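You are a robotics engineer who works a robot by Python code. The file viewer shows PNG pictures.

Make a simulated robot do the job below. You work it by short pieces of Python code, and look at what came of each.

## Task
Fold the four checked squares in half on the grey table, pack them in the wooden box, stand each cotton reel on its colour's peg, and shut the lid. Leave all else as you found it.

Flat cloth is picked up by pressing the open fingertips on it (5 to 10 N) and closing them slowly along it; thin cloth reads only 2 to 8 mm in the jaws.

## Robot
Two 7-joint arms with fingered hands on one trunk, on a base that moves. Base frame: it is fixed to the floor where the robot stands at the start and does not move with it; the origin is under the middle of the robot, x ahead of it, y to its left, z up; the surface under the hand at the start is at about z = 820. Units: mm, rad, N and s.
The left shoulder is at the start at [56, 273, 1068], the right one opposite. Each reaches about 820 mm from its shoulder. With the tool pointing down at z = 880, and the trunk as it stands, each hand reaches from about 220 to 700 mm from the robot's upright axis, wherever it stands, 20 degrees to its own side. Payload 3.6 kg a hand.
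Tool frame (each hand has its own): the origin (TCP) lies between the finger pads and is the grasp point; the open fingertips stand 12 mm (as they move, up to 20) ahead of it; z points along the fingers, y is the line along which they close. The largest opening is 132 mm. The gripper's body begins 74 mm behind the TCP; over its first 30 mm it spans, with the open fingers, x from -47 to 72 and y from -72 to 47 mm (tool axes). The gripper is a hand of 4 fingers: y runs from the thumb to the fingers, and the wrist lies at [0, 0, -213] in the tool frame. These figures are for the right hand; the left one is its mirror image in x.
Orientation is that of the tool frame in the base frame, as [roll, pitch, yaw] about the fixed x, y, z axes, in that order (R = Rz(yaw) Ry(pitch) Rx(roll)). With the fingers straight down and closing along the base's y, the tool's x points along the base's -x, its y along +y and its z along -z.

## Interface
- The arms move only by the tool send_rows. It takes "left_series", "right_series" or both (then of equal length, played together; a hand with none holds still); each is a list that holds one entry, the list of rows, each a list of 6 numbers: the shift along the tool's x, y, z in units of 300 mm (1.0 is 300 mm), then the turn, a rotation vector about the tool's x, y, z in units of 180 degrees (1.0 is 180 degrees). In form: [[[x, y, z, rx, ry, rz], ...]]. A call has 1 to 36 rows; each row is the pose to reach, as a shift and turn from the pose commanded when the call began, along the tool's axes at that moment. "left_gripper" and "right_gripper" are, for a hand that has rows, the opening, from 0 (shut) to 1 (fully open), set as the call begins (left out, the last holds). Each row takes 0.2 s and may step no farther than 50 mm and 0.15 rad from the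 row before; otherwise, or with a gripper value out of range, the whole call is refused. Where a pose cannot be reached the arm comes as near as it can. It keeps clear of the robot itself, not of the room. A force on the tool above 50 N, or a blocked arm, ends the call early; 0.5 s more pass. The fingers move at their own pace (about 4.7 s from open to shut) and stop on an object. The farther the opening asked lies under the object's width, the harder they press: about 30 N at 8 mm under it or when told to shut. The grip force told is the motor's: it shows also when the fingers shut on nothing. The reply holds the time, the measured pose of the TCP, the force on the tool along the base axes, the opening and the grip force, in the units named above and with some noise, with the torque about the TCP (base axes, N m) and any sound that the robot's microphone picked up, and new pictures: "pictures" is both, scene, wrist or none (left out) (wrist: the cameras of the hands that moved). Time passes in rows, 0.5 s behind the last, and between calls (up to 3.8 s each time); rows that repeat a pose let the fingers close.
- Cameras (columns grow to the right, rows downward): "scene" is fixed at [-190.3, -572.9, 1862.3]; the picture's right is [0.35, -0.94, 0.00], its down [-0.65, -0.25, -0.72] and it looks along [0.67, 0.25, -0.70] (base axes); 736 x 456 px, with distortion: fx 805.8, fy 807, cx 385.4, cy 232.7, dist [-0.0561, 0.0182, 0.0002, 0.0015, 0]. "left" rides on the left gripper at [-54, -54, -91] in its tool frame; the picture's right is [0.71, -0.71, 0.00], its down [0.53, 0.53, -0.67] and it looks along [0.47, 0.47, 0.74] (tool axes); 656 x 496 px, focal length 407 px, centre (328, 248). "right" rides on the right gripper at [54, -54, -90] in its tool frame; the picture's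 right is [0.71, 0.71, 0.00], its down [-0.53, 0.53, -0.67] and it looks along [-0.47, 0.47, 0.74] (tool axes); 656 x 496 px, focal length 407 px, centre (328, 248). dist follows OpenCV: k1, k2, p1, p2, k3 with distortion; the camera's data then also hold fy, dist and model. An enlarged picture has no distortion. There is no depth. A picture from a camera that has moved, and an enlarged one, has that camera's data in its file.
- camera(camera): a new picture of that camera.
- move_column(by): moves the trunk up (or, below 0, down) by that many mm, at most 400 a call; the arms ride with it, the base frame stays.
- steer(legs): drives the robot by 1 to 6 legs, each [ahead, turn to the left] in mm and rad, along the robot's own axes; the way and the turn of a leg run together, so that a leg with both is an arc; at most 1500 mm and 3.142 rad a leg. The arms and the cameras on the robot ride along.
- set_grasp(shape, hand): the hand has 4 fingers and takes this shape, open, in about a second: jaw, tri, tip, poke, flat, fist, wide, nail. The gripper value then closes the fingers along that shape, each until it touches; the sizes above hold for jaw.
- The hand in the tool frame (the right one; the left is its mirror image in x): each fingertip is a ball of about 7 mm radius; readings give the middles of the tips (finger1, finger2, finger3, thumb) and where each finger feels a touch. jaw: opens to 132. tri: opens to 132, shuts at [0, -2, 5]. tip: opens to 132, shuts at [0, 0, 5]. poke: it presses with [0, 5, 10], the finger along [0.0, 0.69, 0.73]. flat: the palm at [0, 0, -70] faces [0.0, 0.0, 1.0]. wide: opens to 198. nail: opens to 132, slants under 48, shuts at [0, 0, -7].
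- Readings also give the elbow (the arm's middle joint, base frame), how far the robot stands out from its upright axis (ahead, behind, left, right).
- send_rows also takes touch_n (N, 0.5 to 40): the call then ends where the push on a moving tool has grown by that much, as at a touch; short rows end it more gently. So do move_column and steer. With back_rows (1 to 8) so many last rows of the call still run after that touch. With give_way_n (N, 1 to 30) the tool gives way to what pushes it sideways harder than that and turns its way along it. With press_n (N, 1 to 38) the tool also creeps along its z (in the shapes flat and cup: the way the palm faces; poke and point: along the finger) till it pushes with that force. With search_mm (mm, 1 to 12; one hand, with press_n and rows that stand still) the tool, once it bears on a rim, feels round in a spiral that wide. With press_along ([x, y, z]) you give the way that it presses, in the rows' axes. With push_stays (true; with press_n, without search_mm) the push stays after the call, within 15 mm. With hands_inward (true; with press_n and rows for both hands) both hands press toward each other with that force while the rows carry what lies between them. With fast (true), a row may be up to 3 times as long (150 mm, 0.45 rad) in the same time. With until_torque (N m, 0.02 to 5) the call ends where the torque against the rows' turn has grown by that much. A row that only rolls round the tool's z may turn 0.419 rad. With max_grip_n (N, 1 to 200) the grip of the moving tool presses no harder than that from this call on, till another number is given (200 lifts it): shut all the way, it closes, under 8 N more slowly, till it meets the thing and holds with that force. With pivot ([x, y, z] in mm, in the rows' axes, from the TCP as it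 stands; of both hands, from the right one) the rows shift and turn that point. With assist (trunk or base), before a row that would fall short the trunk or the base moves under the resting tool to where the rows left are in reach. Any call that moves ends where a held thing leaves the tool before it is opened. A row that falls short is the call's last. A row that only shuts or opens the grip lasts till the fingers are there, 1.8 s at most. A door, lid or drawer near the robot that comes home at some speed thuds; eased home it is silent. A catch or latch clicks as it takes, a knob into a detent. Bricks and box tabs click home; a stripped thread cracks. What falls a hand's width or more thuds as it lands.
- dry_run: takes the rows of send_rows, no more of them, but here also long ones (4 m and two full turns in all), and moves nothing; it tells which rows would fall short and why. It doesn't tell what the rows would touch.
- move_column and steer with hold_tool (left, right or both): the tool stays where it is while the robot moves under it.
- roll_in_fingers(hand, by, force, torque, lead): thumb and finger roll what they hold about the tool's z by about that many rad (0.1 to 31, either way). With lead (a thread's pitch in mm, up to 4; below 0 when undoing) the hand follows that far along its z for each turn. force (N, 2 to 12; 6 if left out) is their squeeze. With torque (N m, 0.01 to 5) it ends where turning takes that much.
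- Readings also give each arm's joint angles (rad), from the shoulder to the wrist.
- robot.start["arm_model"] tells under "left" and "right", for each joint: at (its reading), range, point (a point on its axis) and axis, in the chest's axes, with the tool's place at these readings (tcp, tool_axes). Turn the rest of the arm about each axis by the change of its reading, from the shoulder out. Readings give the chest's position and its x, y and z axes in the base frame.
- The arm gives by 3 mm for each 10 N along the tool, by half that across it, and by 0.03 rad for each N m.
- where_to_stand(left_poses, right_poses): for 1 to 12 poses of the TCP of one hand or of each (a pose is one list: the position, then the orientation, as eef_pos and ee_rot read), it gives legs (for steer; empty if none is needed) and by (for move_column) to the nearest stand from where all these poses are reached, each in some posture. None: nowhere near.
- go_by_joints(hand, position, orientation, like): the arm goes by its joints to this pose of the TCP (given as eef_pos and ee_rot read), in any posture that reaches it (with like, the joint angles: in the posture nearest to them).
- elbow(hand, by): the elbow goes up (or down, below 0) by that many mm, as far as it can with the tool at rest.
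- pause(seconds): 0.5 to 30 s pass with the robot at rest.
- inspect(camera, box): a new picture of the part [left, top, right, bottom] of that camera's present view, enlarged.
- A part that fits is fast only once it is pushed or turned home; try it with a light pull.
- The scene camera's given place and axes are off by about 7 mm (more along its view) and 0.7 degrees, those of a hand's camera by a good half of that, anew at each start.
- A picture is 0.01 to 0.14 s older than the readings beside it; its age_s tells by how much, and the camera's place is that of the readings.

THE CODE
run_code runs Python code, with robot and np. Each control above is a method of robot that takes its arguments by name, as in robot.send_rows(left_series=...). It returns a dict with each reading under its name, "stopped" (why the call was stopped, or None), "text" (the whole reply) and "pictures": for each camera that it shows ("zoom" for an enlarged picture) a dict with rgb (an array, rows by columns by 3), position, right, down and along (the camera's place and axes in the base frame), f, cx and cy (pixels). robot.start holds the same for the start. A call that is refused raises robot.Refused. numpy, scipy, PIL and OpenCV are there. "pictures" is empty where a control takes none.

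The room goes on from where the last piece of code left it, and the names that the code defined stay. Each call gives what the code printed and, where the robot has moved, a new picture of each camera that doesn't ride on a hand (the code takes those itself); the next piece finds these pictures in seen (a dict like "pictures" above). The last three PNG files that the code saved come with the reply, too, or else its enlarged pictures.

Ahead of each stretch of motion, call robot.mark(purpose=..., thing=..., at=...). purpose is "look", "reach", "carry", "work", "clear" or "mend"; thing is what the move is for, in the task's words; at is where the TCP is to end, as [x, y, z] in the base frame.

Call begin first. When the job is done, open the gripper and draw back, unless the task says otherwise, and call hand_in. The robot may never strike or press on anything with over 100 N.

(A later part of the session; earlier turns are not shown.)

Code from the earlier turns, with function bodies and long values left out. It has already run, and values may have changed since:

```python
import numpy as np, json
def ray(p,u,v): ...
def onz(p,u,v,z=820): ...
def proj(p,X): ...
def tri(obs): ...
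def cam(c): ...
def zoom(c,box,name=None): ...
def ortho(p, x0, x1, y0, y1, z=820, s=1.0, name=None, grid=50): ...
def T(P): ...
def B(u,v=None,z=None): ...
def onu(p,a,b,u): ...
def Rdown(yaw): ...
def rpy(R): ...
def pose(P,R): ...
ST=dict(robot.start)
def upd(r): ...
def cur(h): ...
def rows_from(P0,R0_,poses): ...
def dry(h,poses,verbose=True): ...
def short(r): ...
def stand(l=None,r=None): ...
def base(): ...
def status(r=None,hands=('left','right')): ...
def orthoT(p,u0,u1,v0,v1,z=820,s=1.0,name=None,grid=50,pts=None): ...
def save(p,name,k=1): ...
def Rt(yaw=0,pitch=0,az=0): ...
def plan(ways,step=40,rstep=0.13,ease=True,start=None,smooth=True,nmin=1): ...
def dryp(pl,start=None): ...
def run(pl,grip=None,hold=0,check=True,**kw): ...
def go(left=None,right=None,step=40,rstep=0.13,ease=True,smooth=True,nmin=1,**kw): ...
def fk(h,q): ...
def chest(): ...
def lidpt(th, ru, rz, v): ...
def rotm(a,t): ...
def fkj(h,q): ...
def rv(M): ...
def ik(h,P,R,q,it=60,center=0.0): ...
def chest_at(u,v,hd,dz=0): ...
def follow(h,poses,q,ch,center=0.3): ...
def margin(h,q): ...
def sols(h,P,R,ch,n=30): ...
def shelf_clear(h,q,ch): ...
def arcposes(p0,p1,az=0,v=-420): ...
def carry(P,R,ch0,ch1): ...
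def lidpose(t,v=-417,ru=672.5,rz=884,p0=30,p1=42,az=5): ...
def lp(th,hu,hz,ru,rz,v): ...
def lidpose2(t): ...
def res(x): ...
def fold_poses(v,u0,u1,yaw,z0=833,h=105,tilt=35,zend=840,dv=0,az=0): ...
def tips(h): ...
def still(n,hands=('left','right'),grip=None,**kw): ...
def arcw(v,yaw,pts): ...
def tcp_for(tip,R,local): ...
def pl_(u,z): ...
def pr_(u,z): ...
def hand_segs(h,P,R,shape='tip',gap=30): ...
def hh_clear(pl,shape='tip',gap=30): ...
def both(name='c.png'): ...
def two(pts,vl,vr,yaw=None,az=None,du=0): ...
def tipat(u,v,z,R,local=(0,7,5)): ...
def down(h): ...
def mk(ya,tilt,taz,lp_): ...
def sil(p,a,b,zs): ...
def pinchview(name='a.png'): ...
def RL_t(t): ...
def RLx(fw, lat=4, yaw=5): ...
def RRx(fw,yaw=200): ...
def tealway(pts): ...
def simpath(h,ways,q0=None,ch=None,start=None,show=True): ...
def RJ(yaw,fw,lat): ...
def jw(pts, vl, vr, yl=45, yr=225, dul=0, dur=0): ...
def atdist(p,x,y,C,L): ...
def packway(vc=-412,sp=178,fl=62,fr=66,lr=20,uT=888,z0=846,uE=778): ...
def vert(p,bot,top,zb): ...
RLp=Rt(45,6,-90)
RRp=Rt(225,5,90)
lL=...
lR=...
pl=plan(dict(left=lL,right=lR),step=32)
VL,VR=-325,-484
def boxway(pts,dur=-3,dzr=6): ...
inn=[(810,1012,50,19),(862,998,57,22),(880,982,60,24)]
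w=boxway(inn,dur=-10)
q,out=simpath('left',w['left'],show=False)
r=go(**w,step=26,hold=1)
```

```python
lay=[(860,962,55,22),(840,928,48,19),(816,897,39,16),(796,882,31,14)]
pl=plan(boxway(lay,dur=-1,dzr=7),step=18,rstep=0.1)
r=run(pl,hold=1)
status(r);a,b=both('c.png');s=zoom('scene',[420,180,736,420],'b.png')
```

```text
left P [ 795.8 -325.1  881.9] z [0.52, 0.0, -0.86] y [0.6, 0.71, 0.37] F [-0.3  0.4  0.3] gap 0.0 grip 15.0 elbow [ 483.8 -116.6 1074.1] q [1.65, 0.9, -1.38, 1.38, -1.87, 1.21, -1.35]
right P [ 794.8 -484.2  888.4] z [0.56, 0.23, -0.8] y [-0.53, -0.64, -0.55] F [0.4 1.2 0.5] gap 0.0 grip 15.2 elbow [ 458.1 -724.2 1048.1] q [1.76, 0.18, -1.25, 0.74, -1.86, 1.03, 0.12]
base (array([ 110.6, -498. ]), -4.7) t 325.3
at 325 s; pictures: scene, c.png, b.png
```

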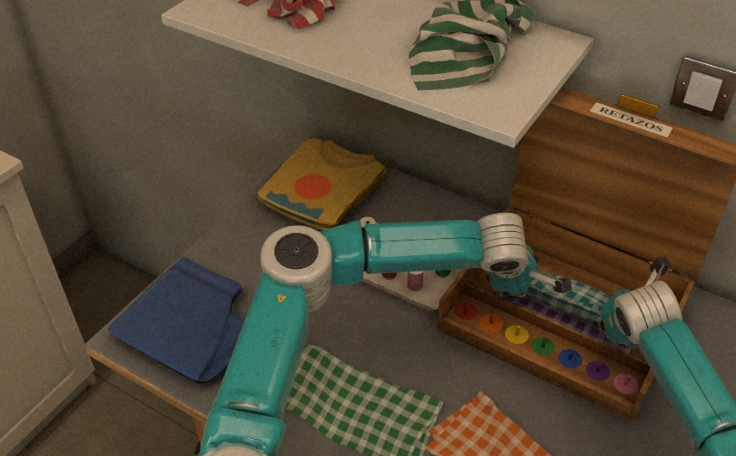

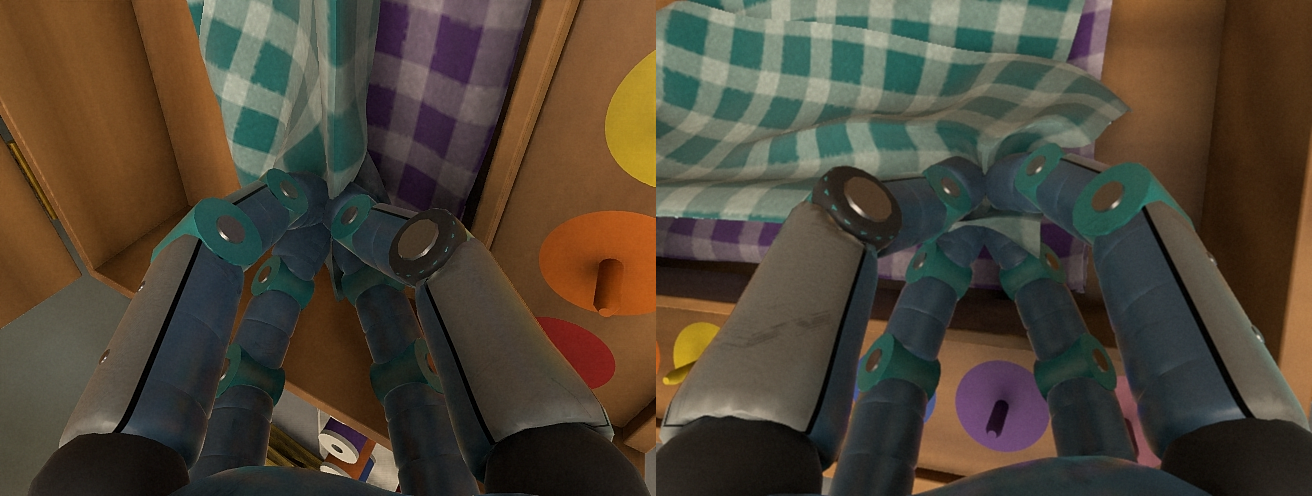

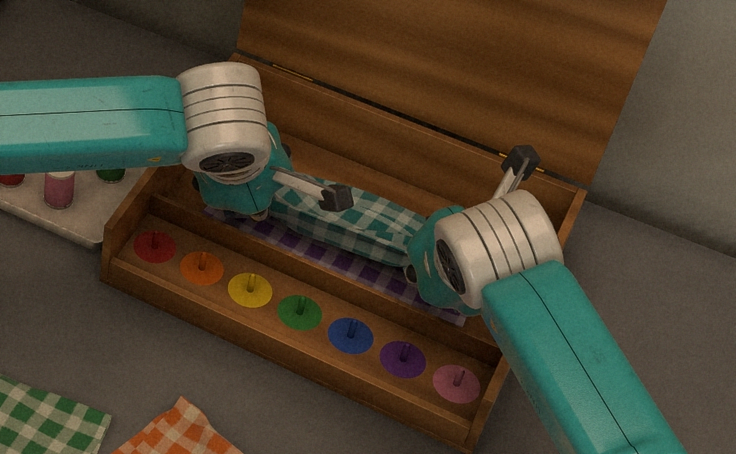

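```python
robot.mark(purpose='clear',thing='teal checked square',at=B(745,VL-15,955).tolist())
r=go(left=[(B(792,VL,884),RJ(45,29,0)),(B(784,VL,889),RJ(45,28,0))],right=[(B(791,VR,892),RJ(225,33,14)),(B(783,VR,899),RJ(225,32,14))],nmin=5,ease=False,grip=30)
status(r)
r=go(left=[(B(772,VL,908),RJ(45,25,0)),(B(750,VL-12,955),RJ(45,24,0))],right=[(B(771,VR,917),RJ(225,30,13)),(B(752,VR-12,962),RJ(225,32,12))],step=22,grip=48)
status(r);a,b=both('c.png');s=zoom('scene',[420,180,736,420],'b.png')
```

```text
left P [ 784.3 -324.9  889.5] z [0.47, -0.0, -0.88] y [0.62, 0.71, 0.33] F [-0.1  1.3  0.3] gap 29.6 grip 0.0 elbow [ 482.7 -114.6 1079.1] q [1.66, 0.91, -1.36, 1.39, -1.81, 1.26, -1.38]
right P [ 783.3 -485.4  899.4] z [0.52, 0.23, -0.82] y [-0.55, -0.64, -0.53] F [ 0.4 -0.   0.4] gap 30.8 grip 0.0 elbow [ 458.1 -729.3 1056. ] q [1.78, 0.2, -1.23, 0.77, -1.82, 1.09, 0.12]
base (array([ 110.6, -498. ]), -4.7) t 326.6
left P [ 750.7 -336.3  954.9] z [0.41, -0.0, -0.91] y [0.65, 0.71, 0.29] F [-0.2  0.9  0.1] gap 47.1 grip 0.0 elbow [ 475.3 -118.3 1118. ] q [1.79, 0.94, -1.34, 1.42, -1.66, 1.42, -1.39]
right P [ 751.7 -495.2  961.9] z [0.52, 0.2, -0.83] y [-0.56, -0.65, -0.51] F [0.5 0.1 0.4] gap 48.3 grip 0.0 elbow [ 457.1 -756.7 1093.9] q [1.86, 0.32, -1.21, 0.98, -1.8, 1.24, 0.22]
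base (array([ 110.6, -498. ]), -4.7) t 328.1
at 328 s; pictures: scene, c.png, b.png
```

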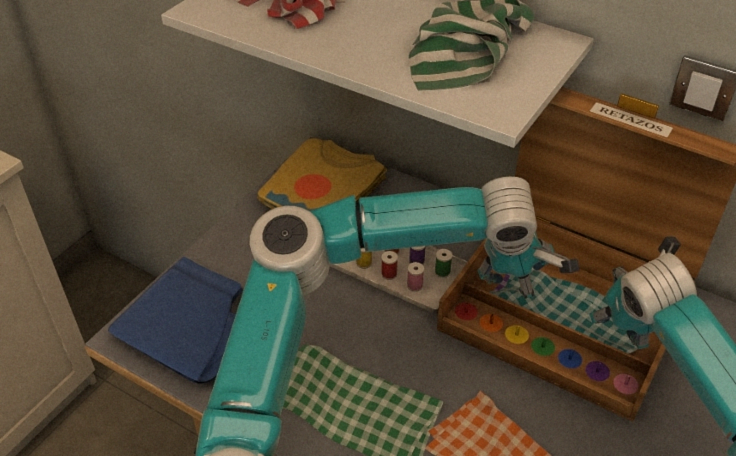

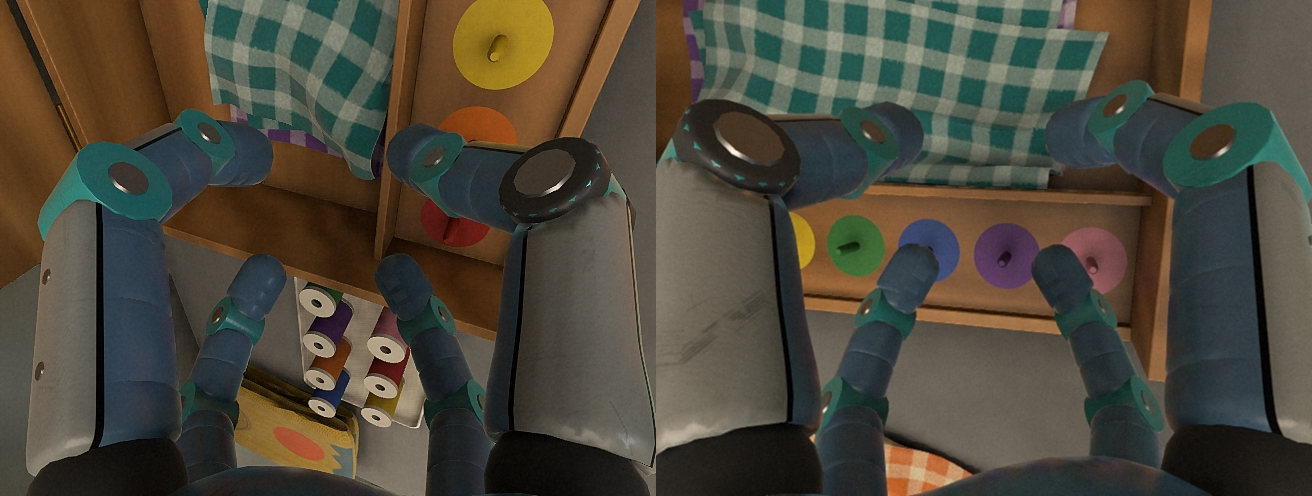

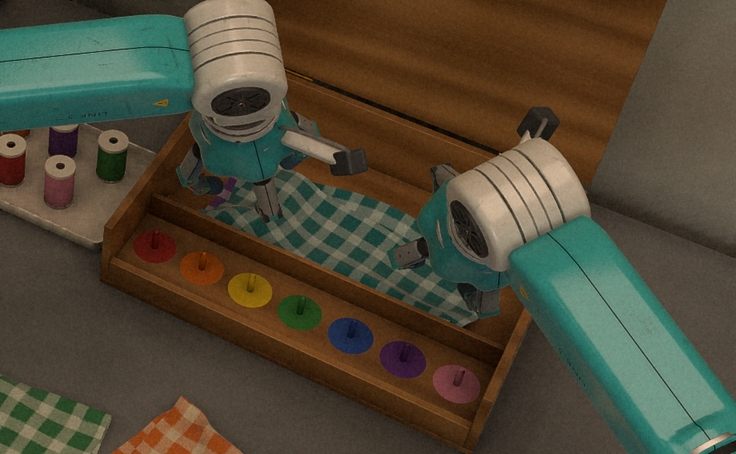

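```python
save(zoom('right',[0,0,500,260]),'a.png',1.6)
save(zoom('left',[170,0,430,200]),'b.png',1.3)
save(zoom('scene',[485,255,665,365]),'c.png',1.4)
```

```text
at 328 s; pictures: a.png, b.png, c.png
```

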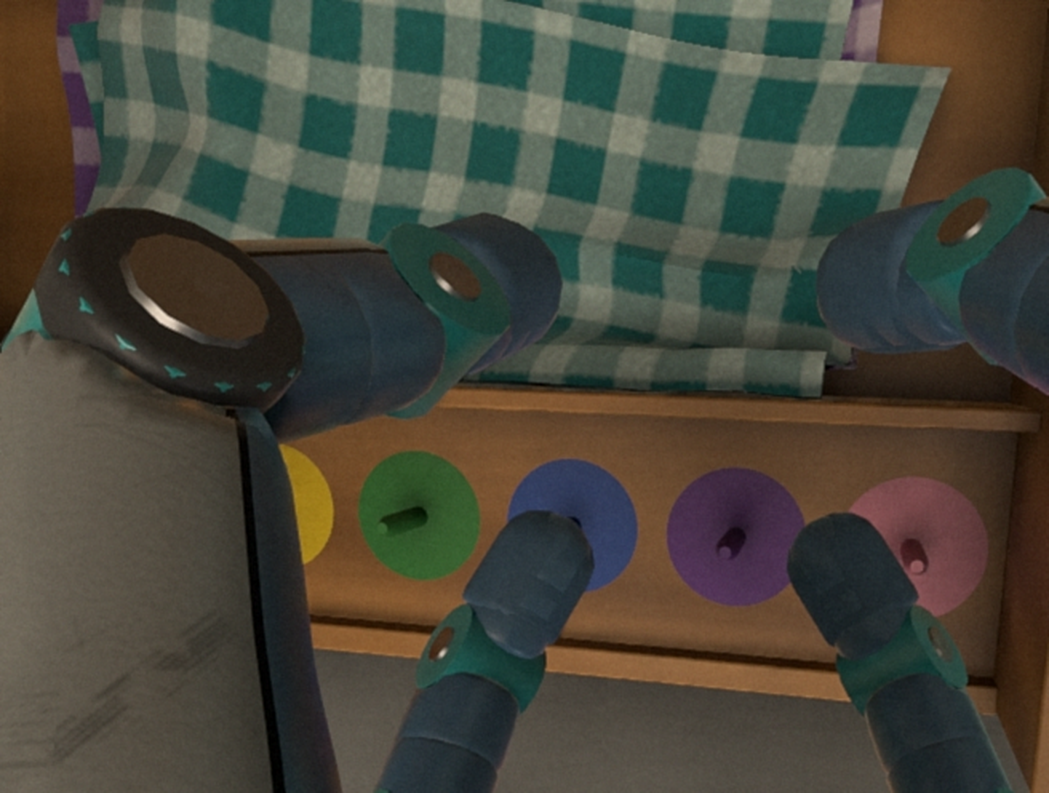

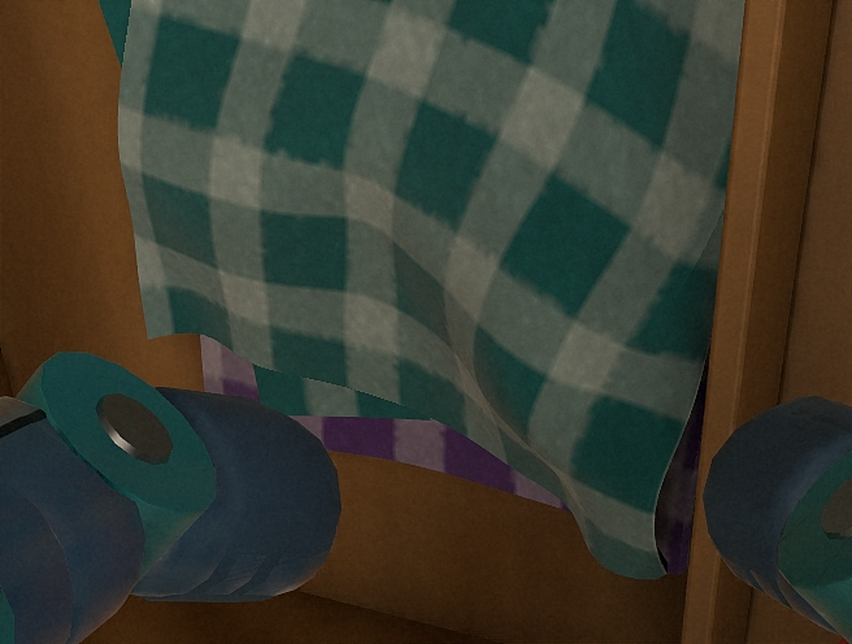

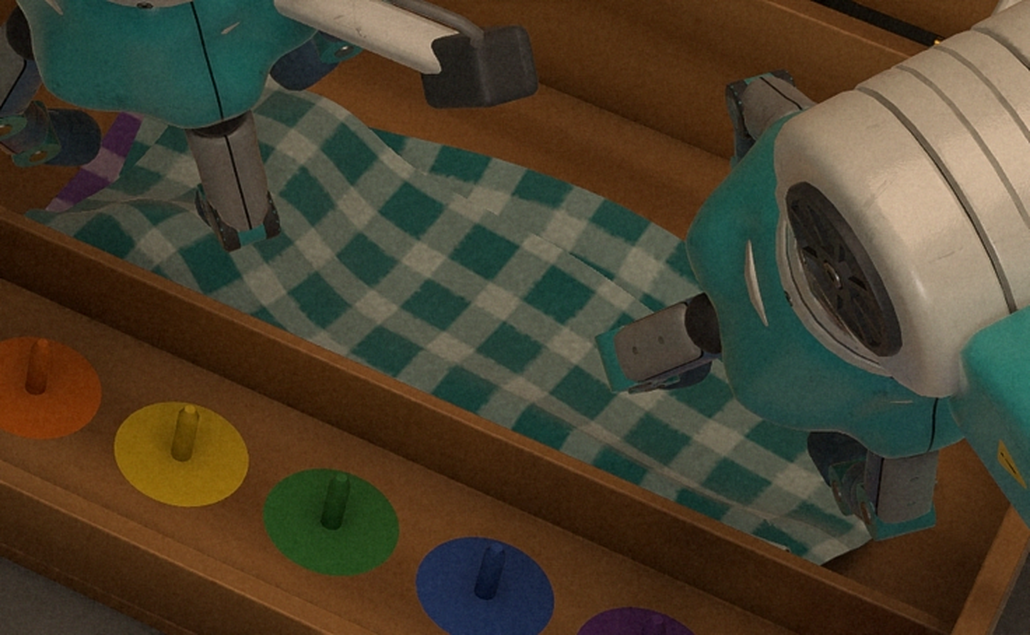

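```python
robot.mark(purpose='look',thing='teal checked square in the box',at=B(725,-505,1000).tolist())
r=go(left=[(B(660,-345,965),RJ(40,12,0))],right=[(B(728,-505,1000),RJ(225,42,12))],step=30,grip={'right':80,'left':48},hold=2)
status(r);b=cam('right');s=zoom('scene',[485,245,685,365]);save(s,'c.png',1.4)
bz=zoom('right',[60,0,560,280]);save(bz,'b.png',1.6)
save(orthoT(b,740,940,-580,-240,852,3,grid=20),'a.png')
```

```text
left P [ 659.4 -345.7  965.8] z [0.2, 0.0, -0.98] y [0.75, 0.65, 0.15] F [-0.1  0.4  0.2] gap 47.1 grip 0.1 elbow [ 464.2 -102.8 1132.1] q [1.83, 1.0, -1.28, 1.61, -1.44, 1.61, -1.34]
right P [ 727.7 -505.1 1000. ] z [0.67, 0.19, -0.72] y [-0.47, -0.64, -0.61] F [ 0.4 -0.1  0.5] gap 79.4 grip 0.0 elbow [ 452.1 -800.5 1115.1] q [1.88, 0.48, -1.24, 1.34, -1.97, 1.22, 0.48]
base (array([ 110.6, -498. ]), -4.7) t 329.7
at 330 s; pictures: scene, c.png, b.png, a.png
```

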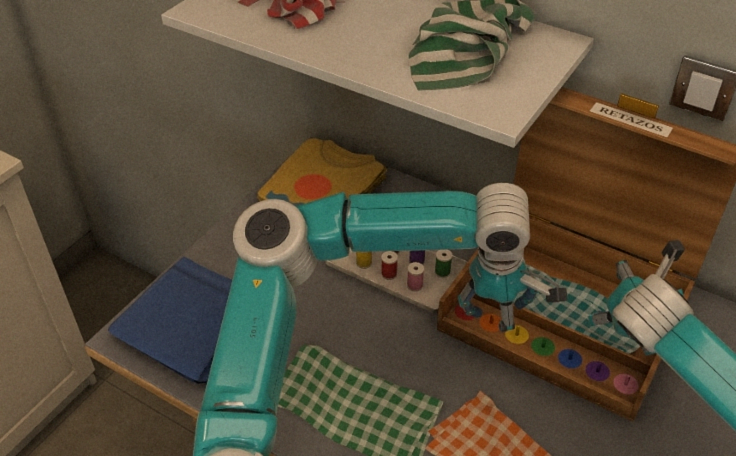

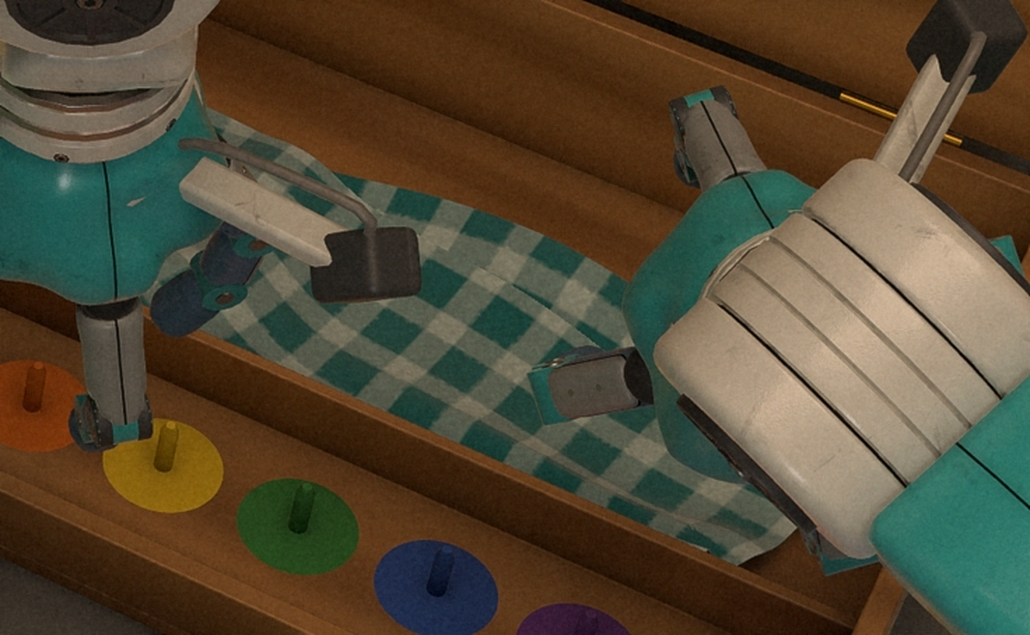

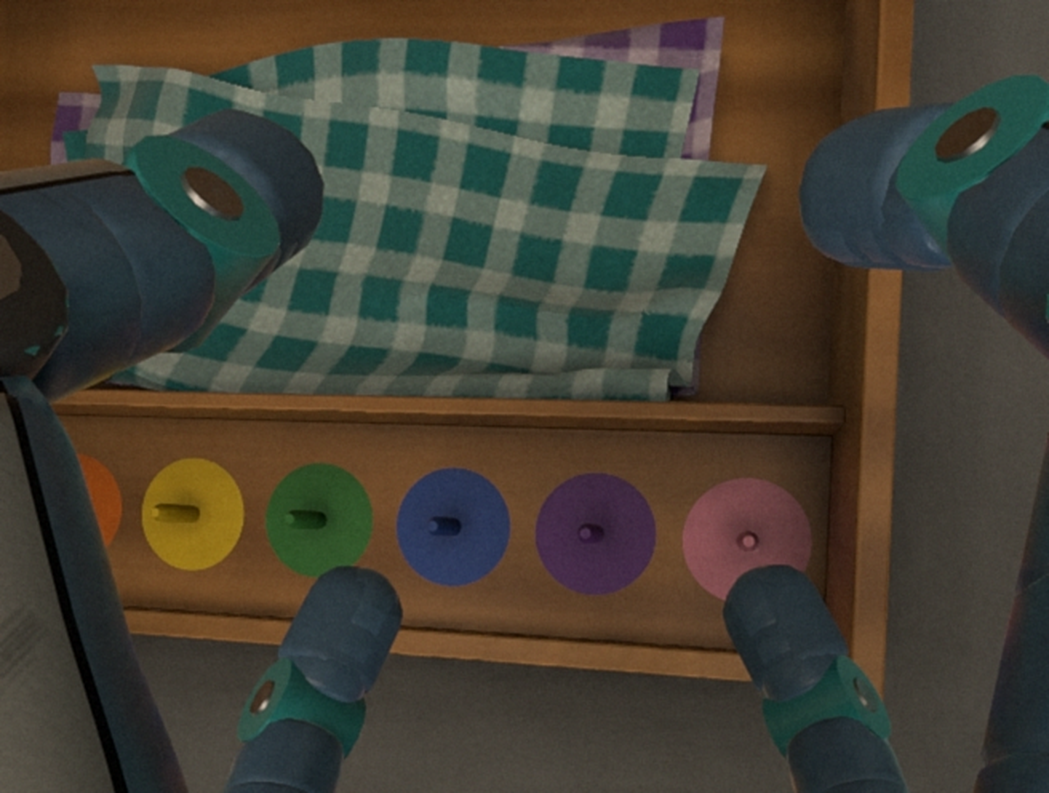

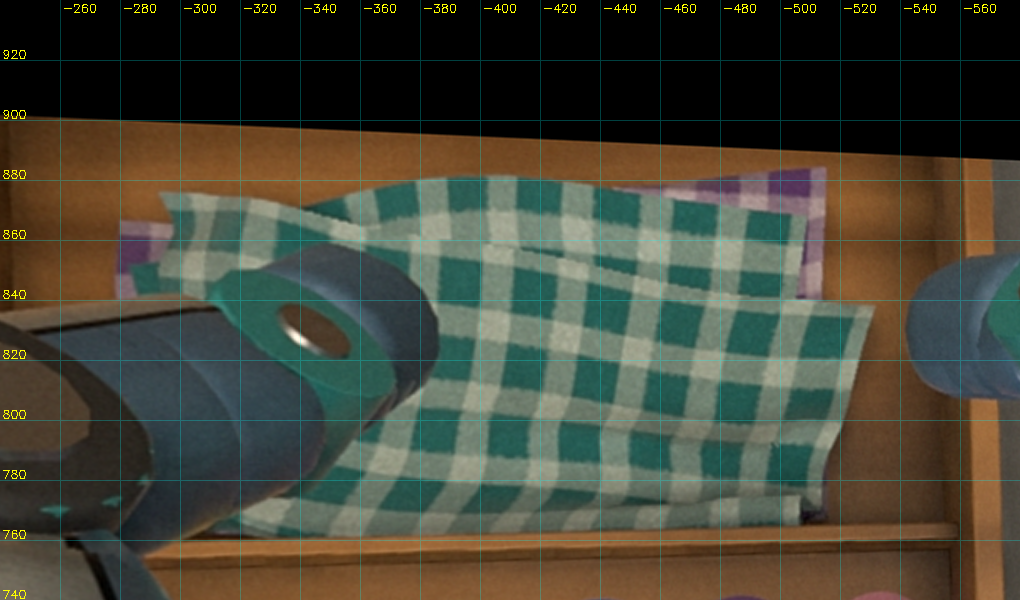

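```python
robot.mark(purpose='reach',thing='orange checked square',at=B(580,-378,880).tolist())
RLp=Rt(28,3,-107);RRp=Rt(208,3,73)
pl=plan(dict(left=[(B(605,-368,930),RJ(32,3,-2)),(B(582,-378,880),RLp)],right=[(B(600,-540,955),RJ(214,16,8)),(B(527,-556,880),RRp)]),step=36)
print(hh_clear(pl,'jaw',60))
r=run(pl,grip=48,hold=1);status(r);a,b=both('c.png')
im=np.hstack([orthoT(a,440,660,-480,-280,830,3,grid=20),orthoT(b,440,660,-640,-440,830,3,grid=20)]);save(im,'a.png')
s=zoom('scene',[485,245,685,365]);save(s,'b.png',1.4)
```

```text
16.8
left P [ 581.9 -376.9  879.3] z [-0.01, -0.05, -1.0] y [0.88, 0.47, -0.03] F [-0.5  0.1  0.4] gap 47.1 grip 0.0 elbow [ 474.6  -98.8 1087.9] q [1.67, 0.97, -1.28, 1.82, -1.37, 1.53, -1.37]
right P [ 526.8 -555.6  880.9] z [0.01, 0.05, -1.0] y [-0.88, -0.47, -0.03] F [ 0.5 -0.   0.5] gap 47.9 grip 0.1 elbow [ 453.2 -846.1 1075.1] q [1.73, 0.58, -1.22, 1.72, -1.44, 1.58, 0.94]
base (array([ 110.6, -498. ]), -4.7) t 332.0
at 332 s; pictures: scene, c.png, a.png, b.png
```

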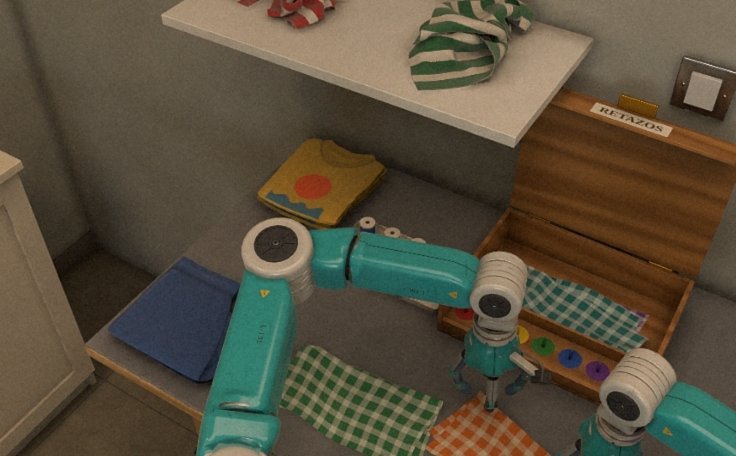

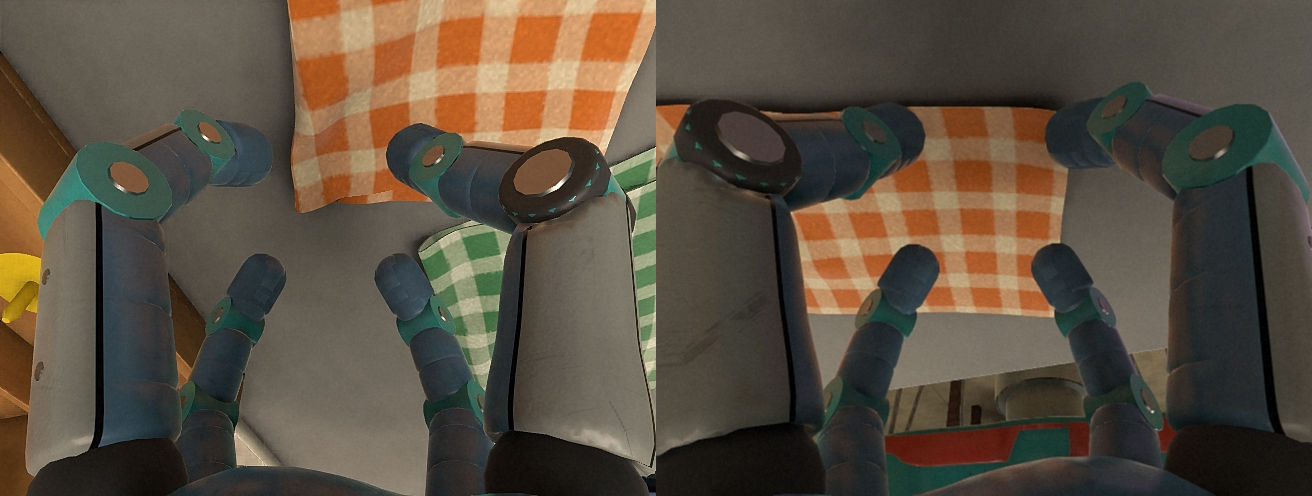

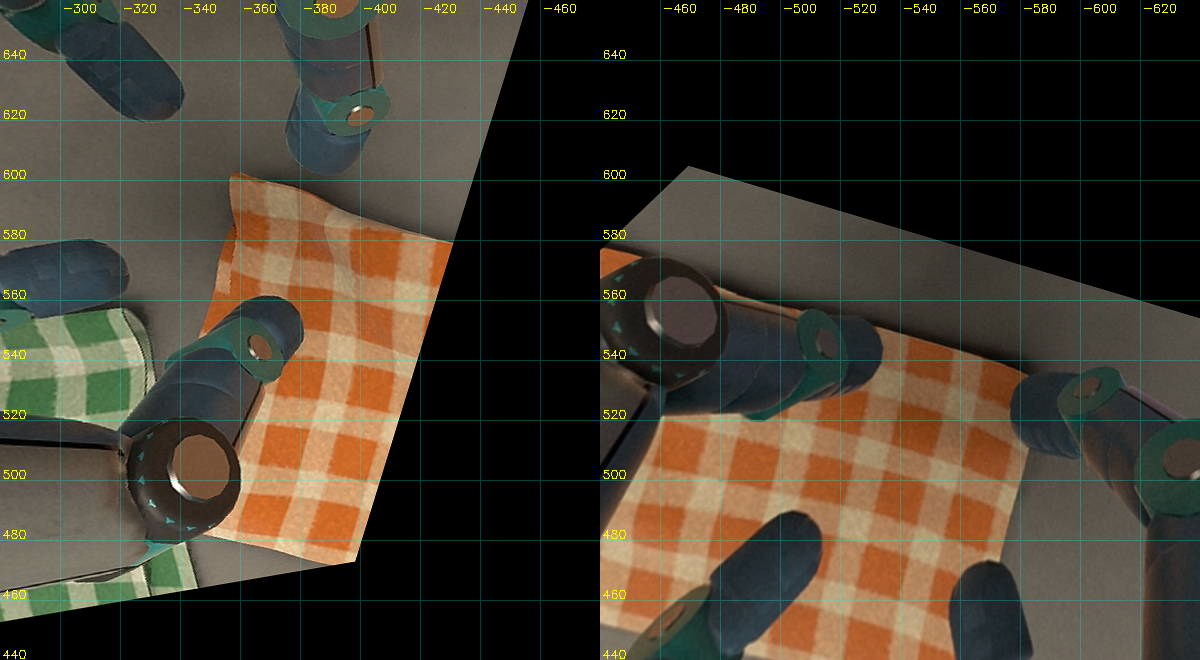

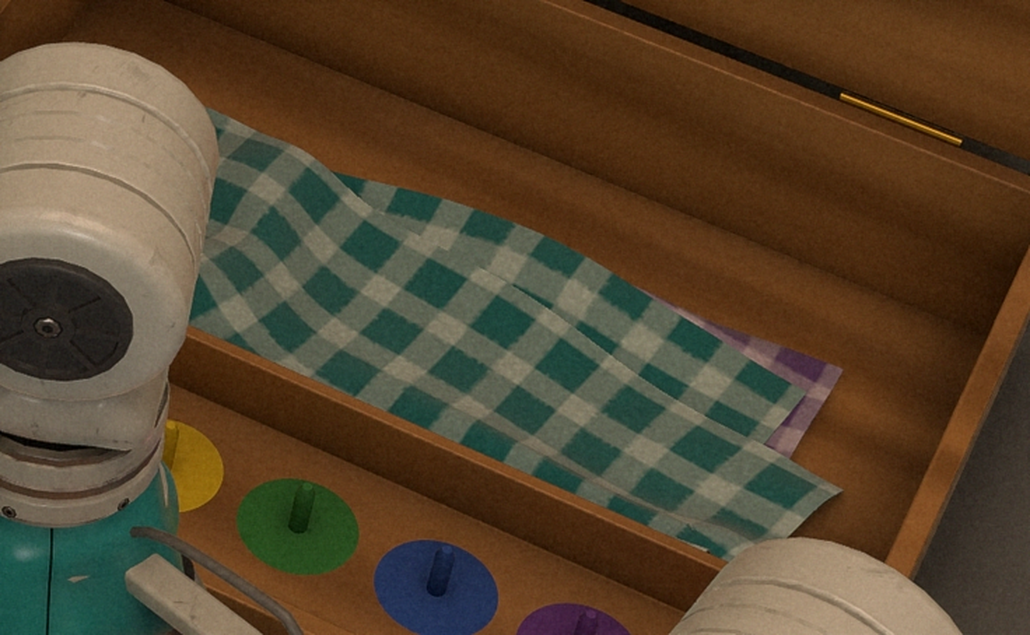

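```python
robot.mark(purpose='reach',thing='orange checked square',at=B(581,-387,835).tolist())
pl=plan(dict(left=[(B(581,-386,858),RLp),(B(581,-386,837),RLp)],right=[(B(532,-552,858),RRp),(B(532,-552,837),RRp)]),step=16);print(hh_clear(pl,'jaw',48))
r=run(pl)
r=still(4,press_n=4);status(r);both('b.png')
```

```text
17.6
left P [ 581.2 -386.8  832.8] z [-0.02, -0.05, -1.0] y [0.88, 0.47, -0.04] F [-0.6  1.5  4.1] gap 47.1 grip 0.0 elbow [ 481.2 -106.8 1067.2] q [1.62, 0.93, -1.35, 1.82, -1.43, 1.45, -1.35]
right P [ 531.4 -552.7  835.3] z [0.02, 0.05, -1.0] y [-0.88, -0.47, -0.04] F [ 0.5 -0.2  2.8] gap 48.3 grip 0.0 elbow [ 457.  -844.4 1049. ] q [1.66, 0.55, -1.27, 1.72, -1.52, 1.52, 0.94]
base (array([ 110.6, -498. ]), -4.7) t 334.3
at 334 s; pictures: scene, b.png
```

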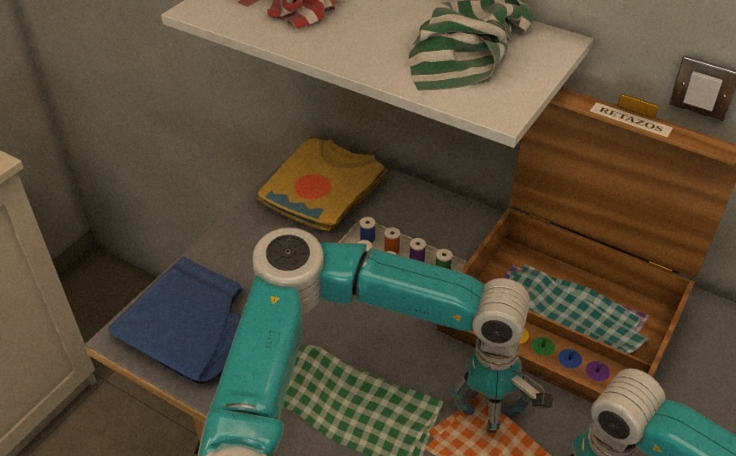

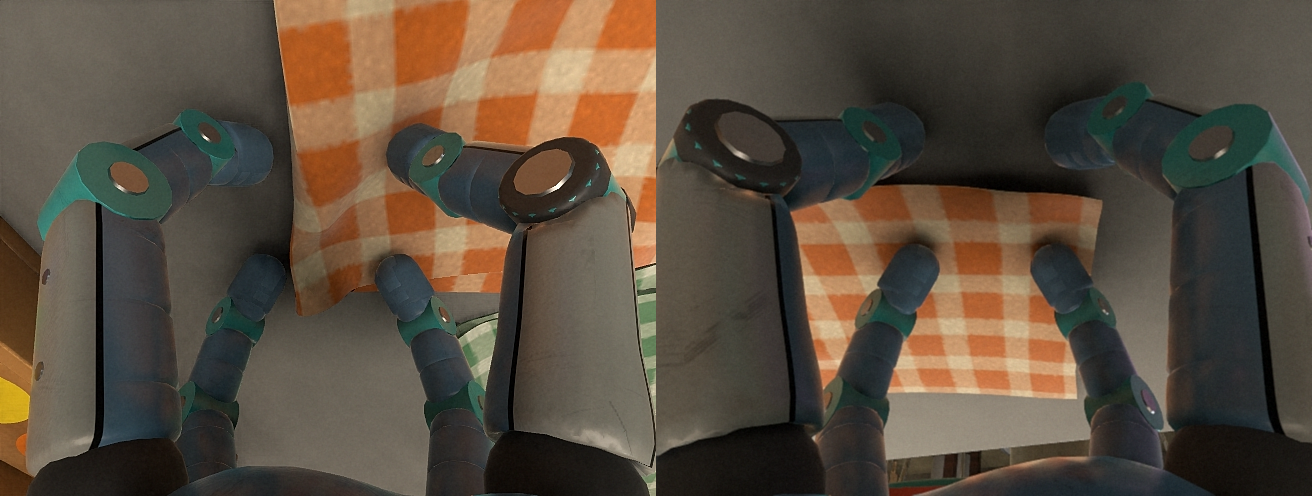

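```python
r=still(2,grip=0,press_n=4,max_grip_n=15);status(r);print(ST['left_fingertips'],ST['right_fingertips']);pinchview();a1,b1=both('c.png')
```

```text
left P [ 581.1 -386.9  834.8] z [-0.02, -0.05, -1.0] y [0.88, 0.47, -0.04] F [-1.   0.4  5.5] gap 0.0 grip 15.3 elbow [ 480.9 -105.9 1068.1] q [1.62, 0.93, -1.34, 1.82, -1.43, 1.45, -1.35]
right P [ 531.9 -552.8  838.5] z [0.02, 0.05, -1.0] y [-0.88, -0.47, -0.04] F [ 1.4 -0.5  2.9] gap 0.0 grip 14.9 elbow [ 457.  -844.5 1050. ] q [1.67, 0.56, -1.27, 1.72, -1.52, 1.52, 0.94]
base (array([ 110.6, -498. ]), -4.7) t 339.6
  > left_touch: [-, [4.0, 7.1, 16.4], -, -]
[[-11.3, 0.3, 7.0], [-0.4, 5.9, 9.6], [12.3, 0.3, 6.6], [0.2, -4.2, 7.0]] [[6.1, 0.1, 10.9], [0.3, 4.9, 5.4], [-6.3, -0.1, 10.8], [-0.3, -4.3, 7.8]]
at 340 s; pictures: scene, a.png, c.png
```

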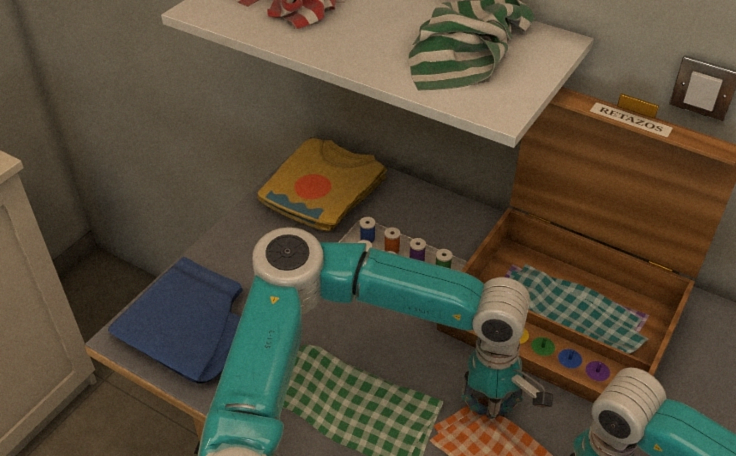

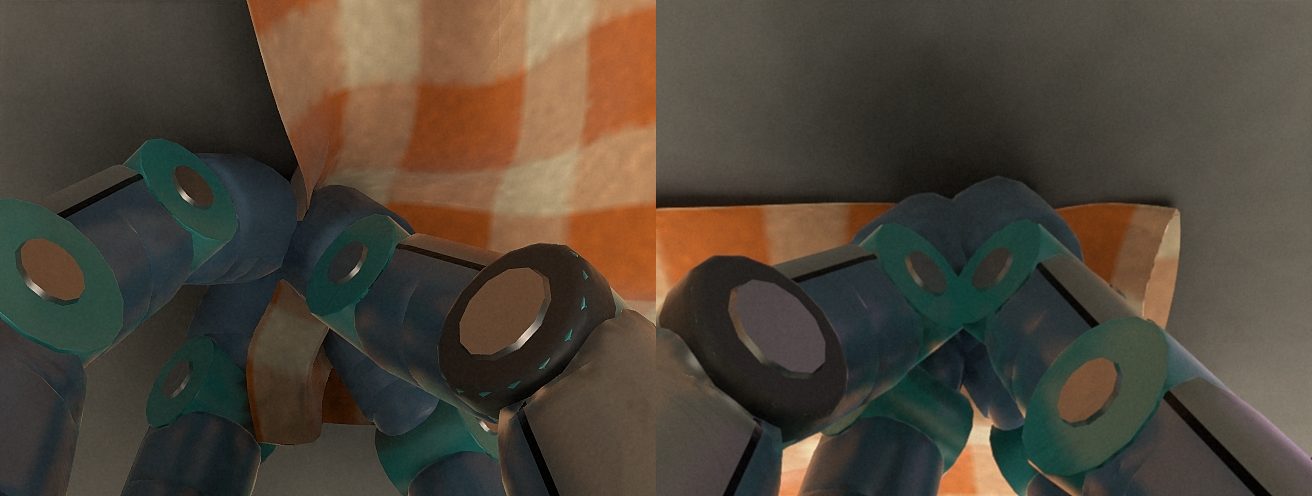

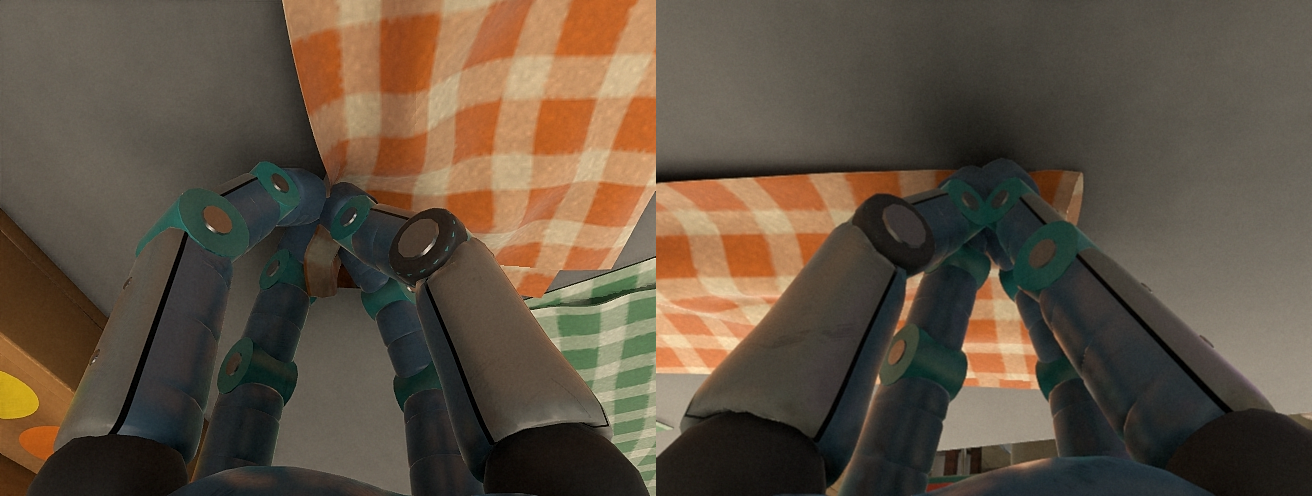

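```python
robot.mark(purpose='carry',thing='orange checked square',at=B(581,-387,850).tolist())
Pl,Rl=cur('left');Pr,Rr=cur('right')
r=go(left=[(Pl+[0,0,16],Rl)],right=[(Pr+[0,0,16],Rr)],step=6)
status(r);pinchview();both('c.png')
```

```text
left P [ 580.7 -386.6  849.1] z [-0.02, -0.05, -1.0] y [0.88, 0.47, -0.04] F [-0.3  0.1  0. ] gap 0.0 grip 15.2 elbow [ 479.9 -105.  1075. ] q [1.64, 0.94, -1.33, 1.82, -1.4, 1.47, -1.35]
right P [ 532.  -552.5  853.1] z [0.02, 0.05, -1.0] y [-0.88, -0.47, -0.04] F [ 0.5 -0.   0.5] gap 0.0 grip 3.0 elbow [ 455.8 -843.6 1058. ] q [1.69, 0.56, -1.25, 1.72, -1.49, 1.54, 0.94]
base (array([ 110.6, -498. ]), -4.7) t 341.6
at 342 s; pictures: scene, a.png, c.png
```

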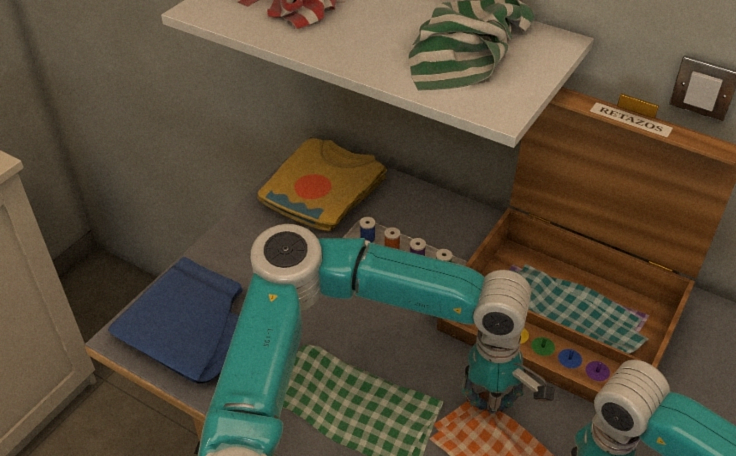

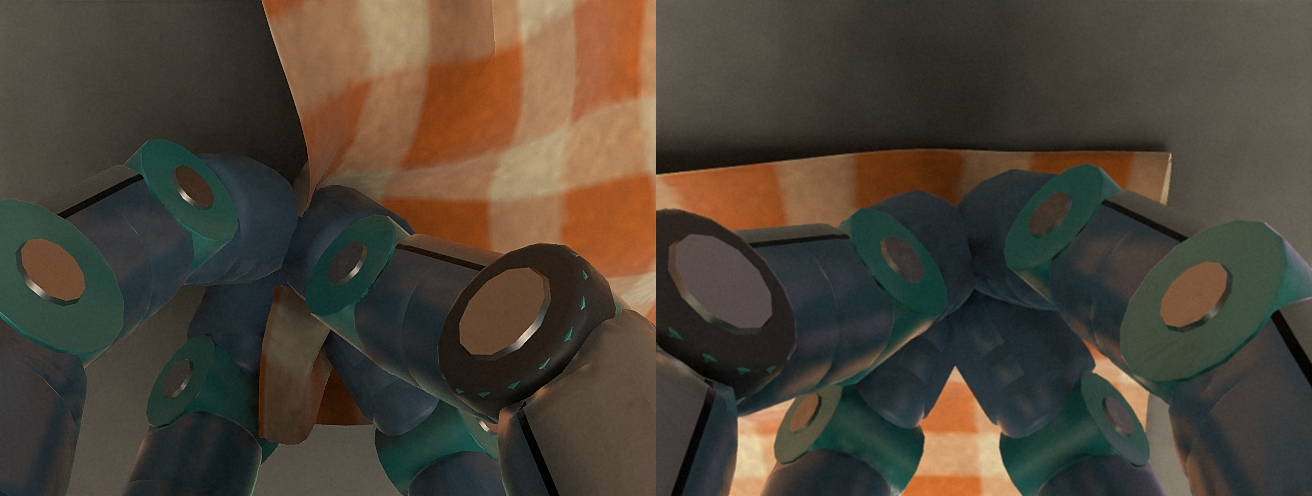

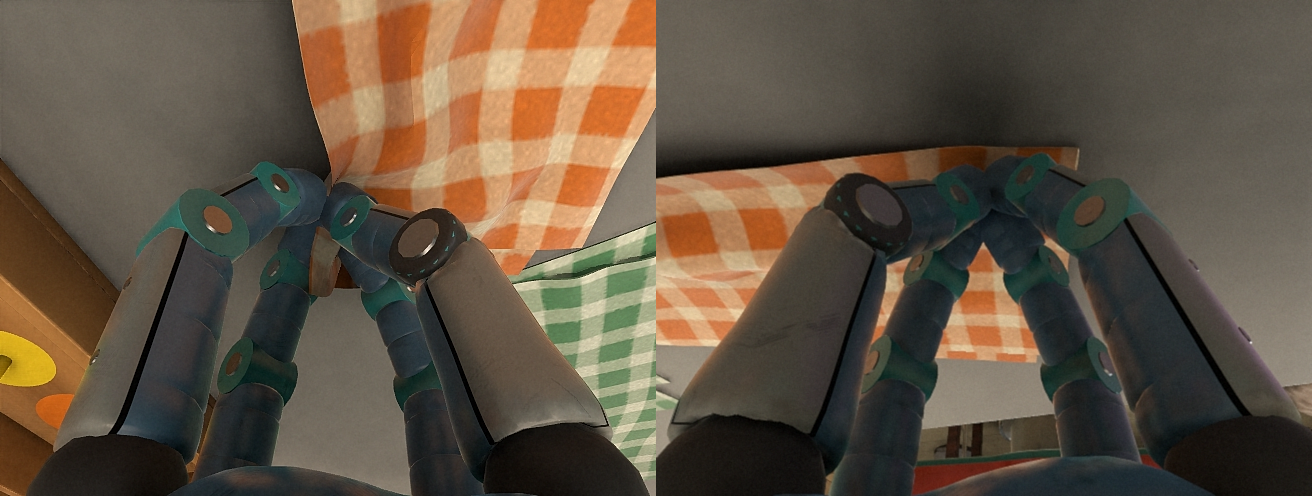

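```python
robot.mark(purpose='mend',thing='orange checked square',at=B(532,-552,855).tolist())
Pl,Rl=cur('left');Pr,Rr=cur('right')
r=go(left=[(B(572,-392,888),Rl)],right=[(B(536,-552,858),Rr)],step=8,grip={'right':48,'left':None},hold=3)
status(r);a,b=both('c.png')
save(orthoT(b,460,620,-620,-460,830,4,grid=10),'a.png')
save(zoom('scene',[420,370,600,456]),'b.png')
```

```text
left P [ 572.3 -391.9  888. ] z [-0.02, -0.05, -1.0] y [0.88, 0.47, -0.04] F [-0.4  0.2  0. ] gap 0.0 grip 15.5 elbow [ 477.3 -108.5 1094.1] q [1.71, 0.95, -1.28, 1.82, -1.34, 1.54, -1.33]
right P [ 536.2 -552.2  858. ] z [0.02, 0.05, -1.0] y [-0.88, -0.47, -0.04] F [0.3 0.1 0.4] gap 47.1 grip 0.1 elbow [ 455.7 -842.5 1060.8] q [1.7, 0.56, -1.24, 1.7, -1.48, 1.55, 0.92]
base (array([ 110.6, -498. ]), -4.7) t 343.8
at 344 s; pictures: scene, c.png, a.png, b.png
```

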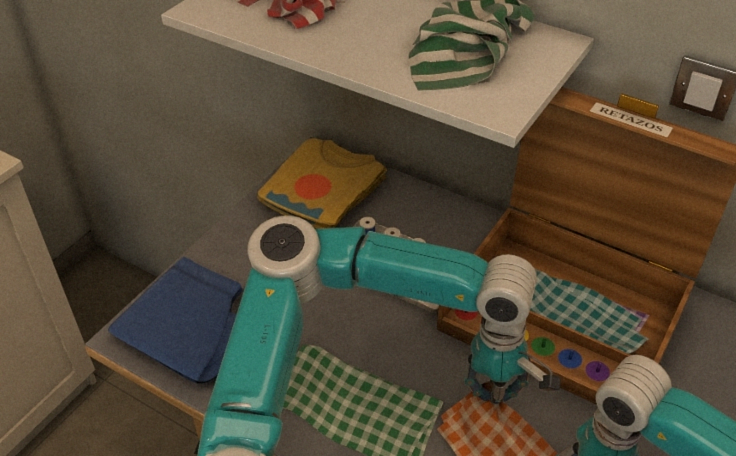

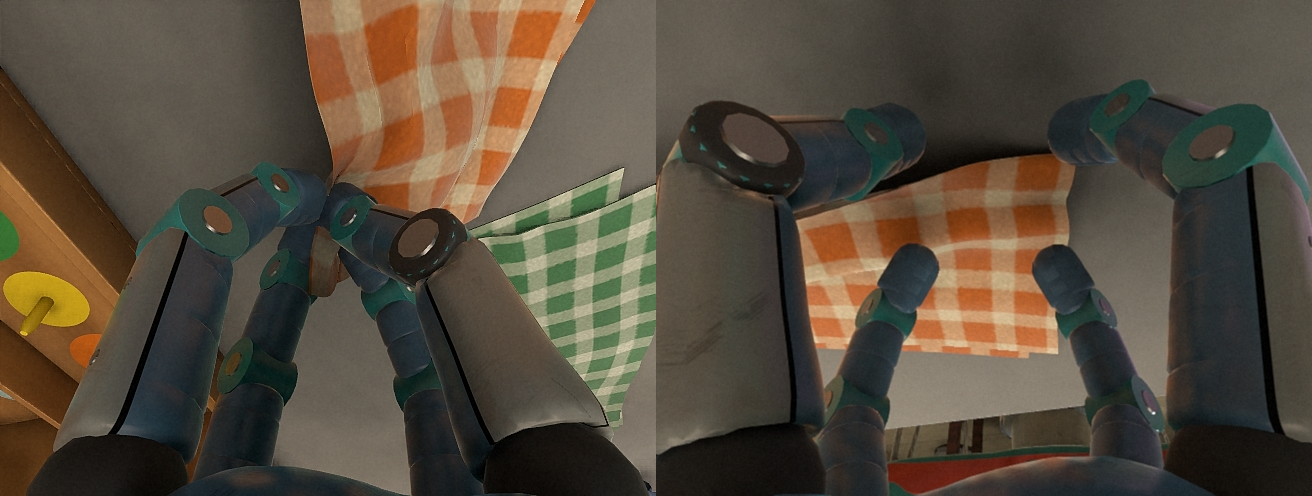

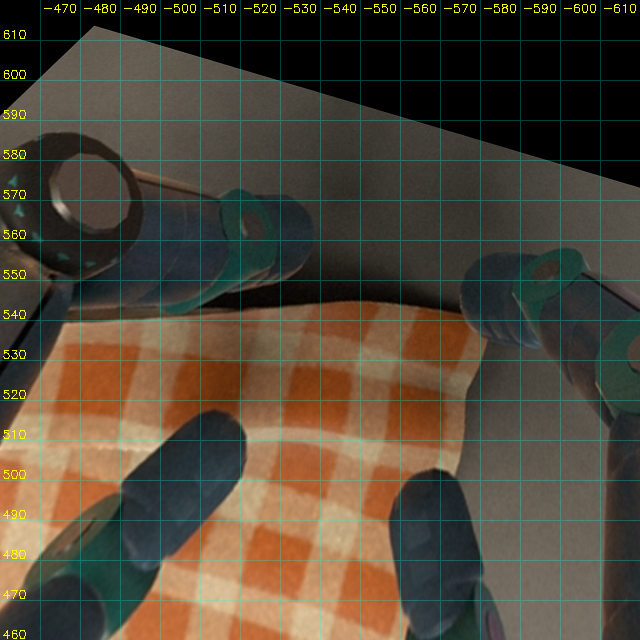

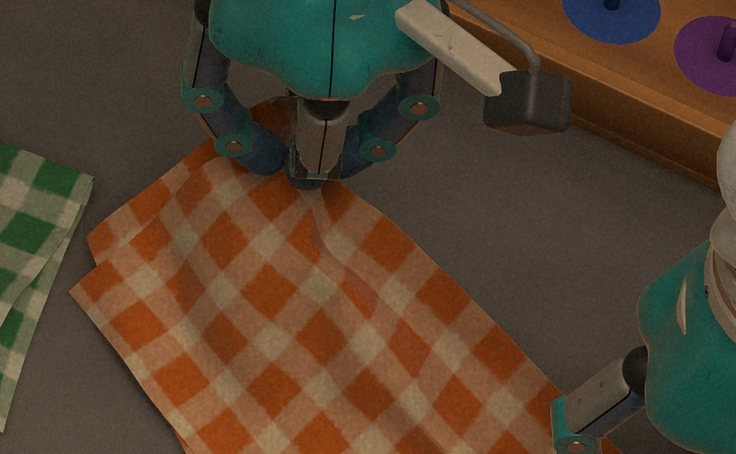

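```python
robot.mark(purpose='mend',thing='orange checked square',at=B(545,-538,839).tolist())
r=go(right=[(B(546,-540,852),Rt(210,4,75)),(B(545,-539,839),Rt(210,4,75))],step=8)
b0=cam('right')
r=go(right=[(B(545,-539,838),Rt(210,4,75))],nmin=3,grip=0,hold=7,max_grip_n=15)
status(r);print(ST['right_fingertips']);b=cam('right');save(np.hstack([b0['rgb'],b['rgb']]),'c.png');pinchview()
```

```text
left P [ 572.2 -392.2  887.5] z [-0.02, -0.05, -1.0] y [0.88, 0.47, -0.04] F [-0.4 -0.1  0.4] gap 0.0 grip 15.2 elbow [ 477.3 -108.5 1094.1] q [1.7, 0.94, -1.28, 1.82, -1.34, 1.54, -1.33]
right P [ 544.9 -539.3  838.2] z [0.02, 0.07, -1.0] y [-0.87, -0.49, -0.05] F [ 0.1 -0.5  1.8] gap 0.0 grip 15.5 elbow [ 458.5 -830.9 1048. ] q [1.68, 0.51, -1.26, 1.64, -1.52, 1.51, 0.87]
base (array([ 110.6, -498. ]), -4.7) t 348.7
[[5.1, -0.2, 8.8], [0.2, 5.2, 9.1], [-5.3, 0.5, 8.5], [-0.4, -4.6, 7.6]]
at 349 s; pictures: scene, c.png, a.png
```

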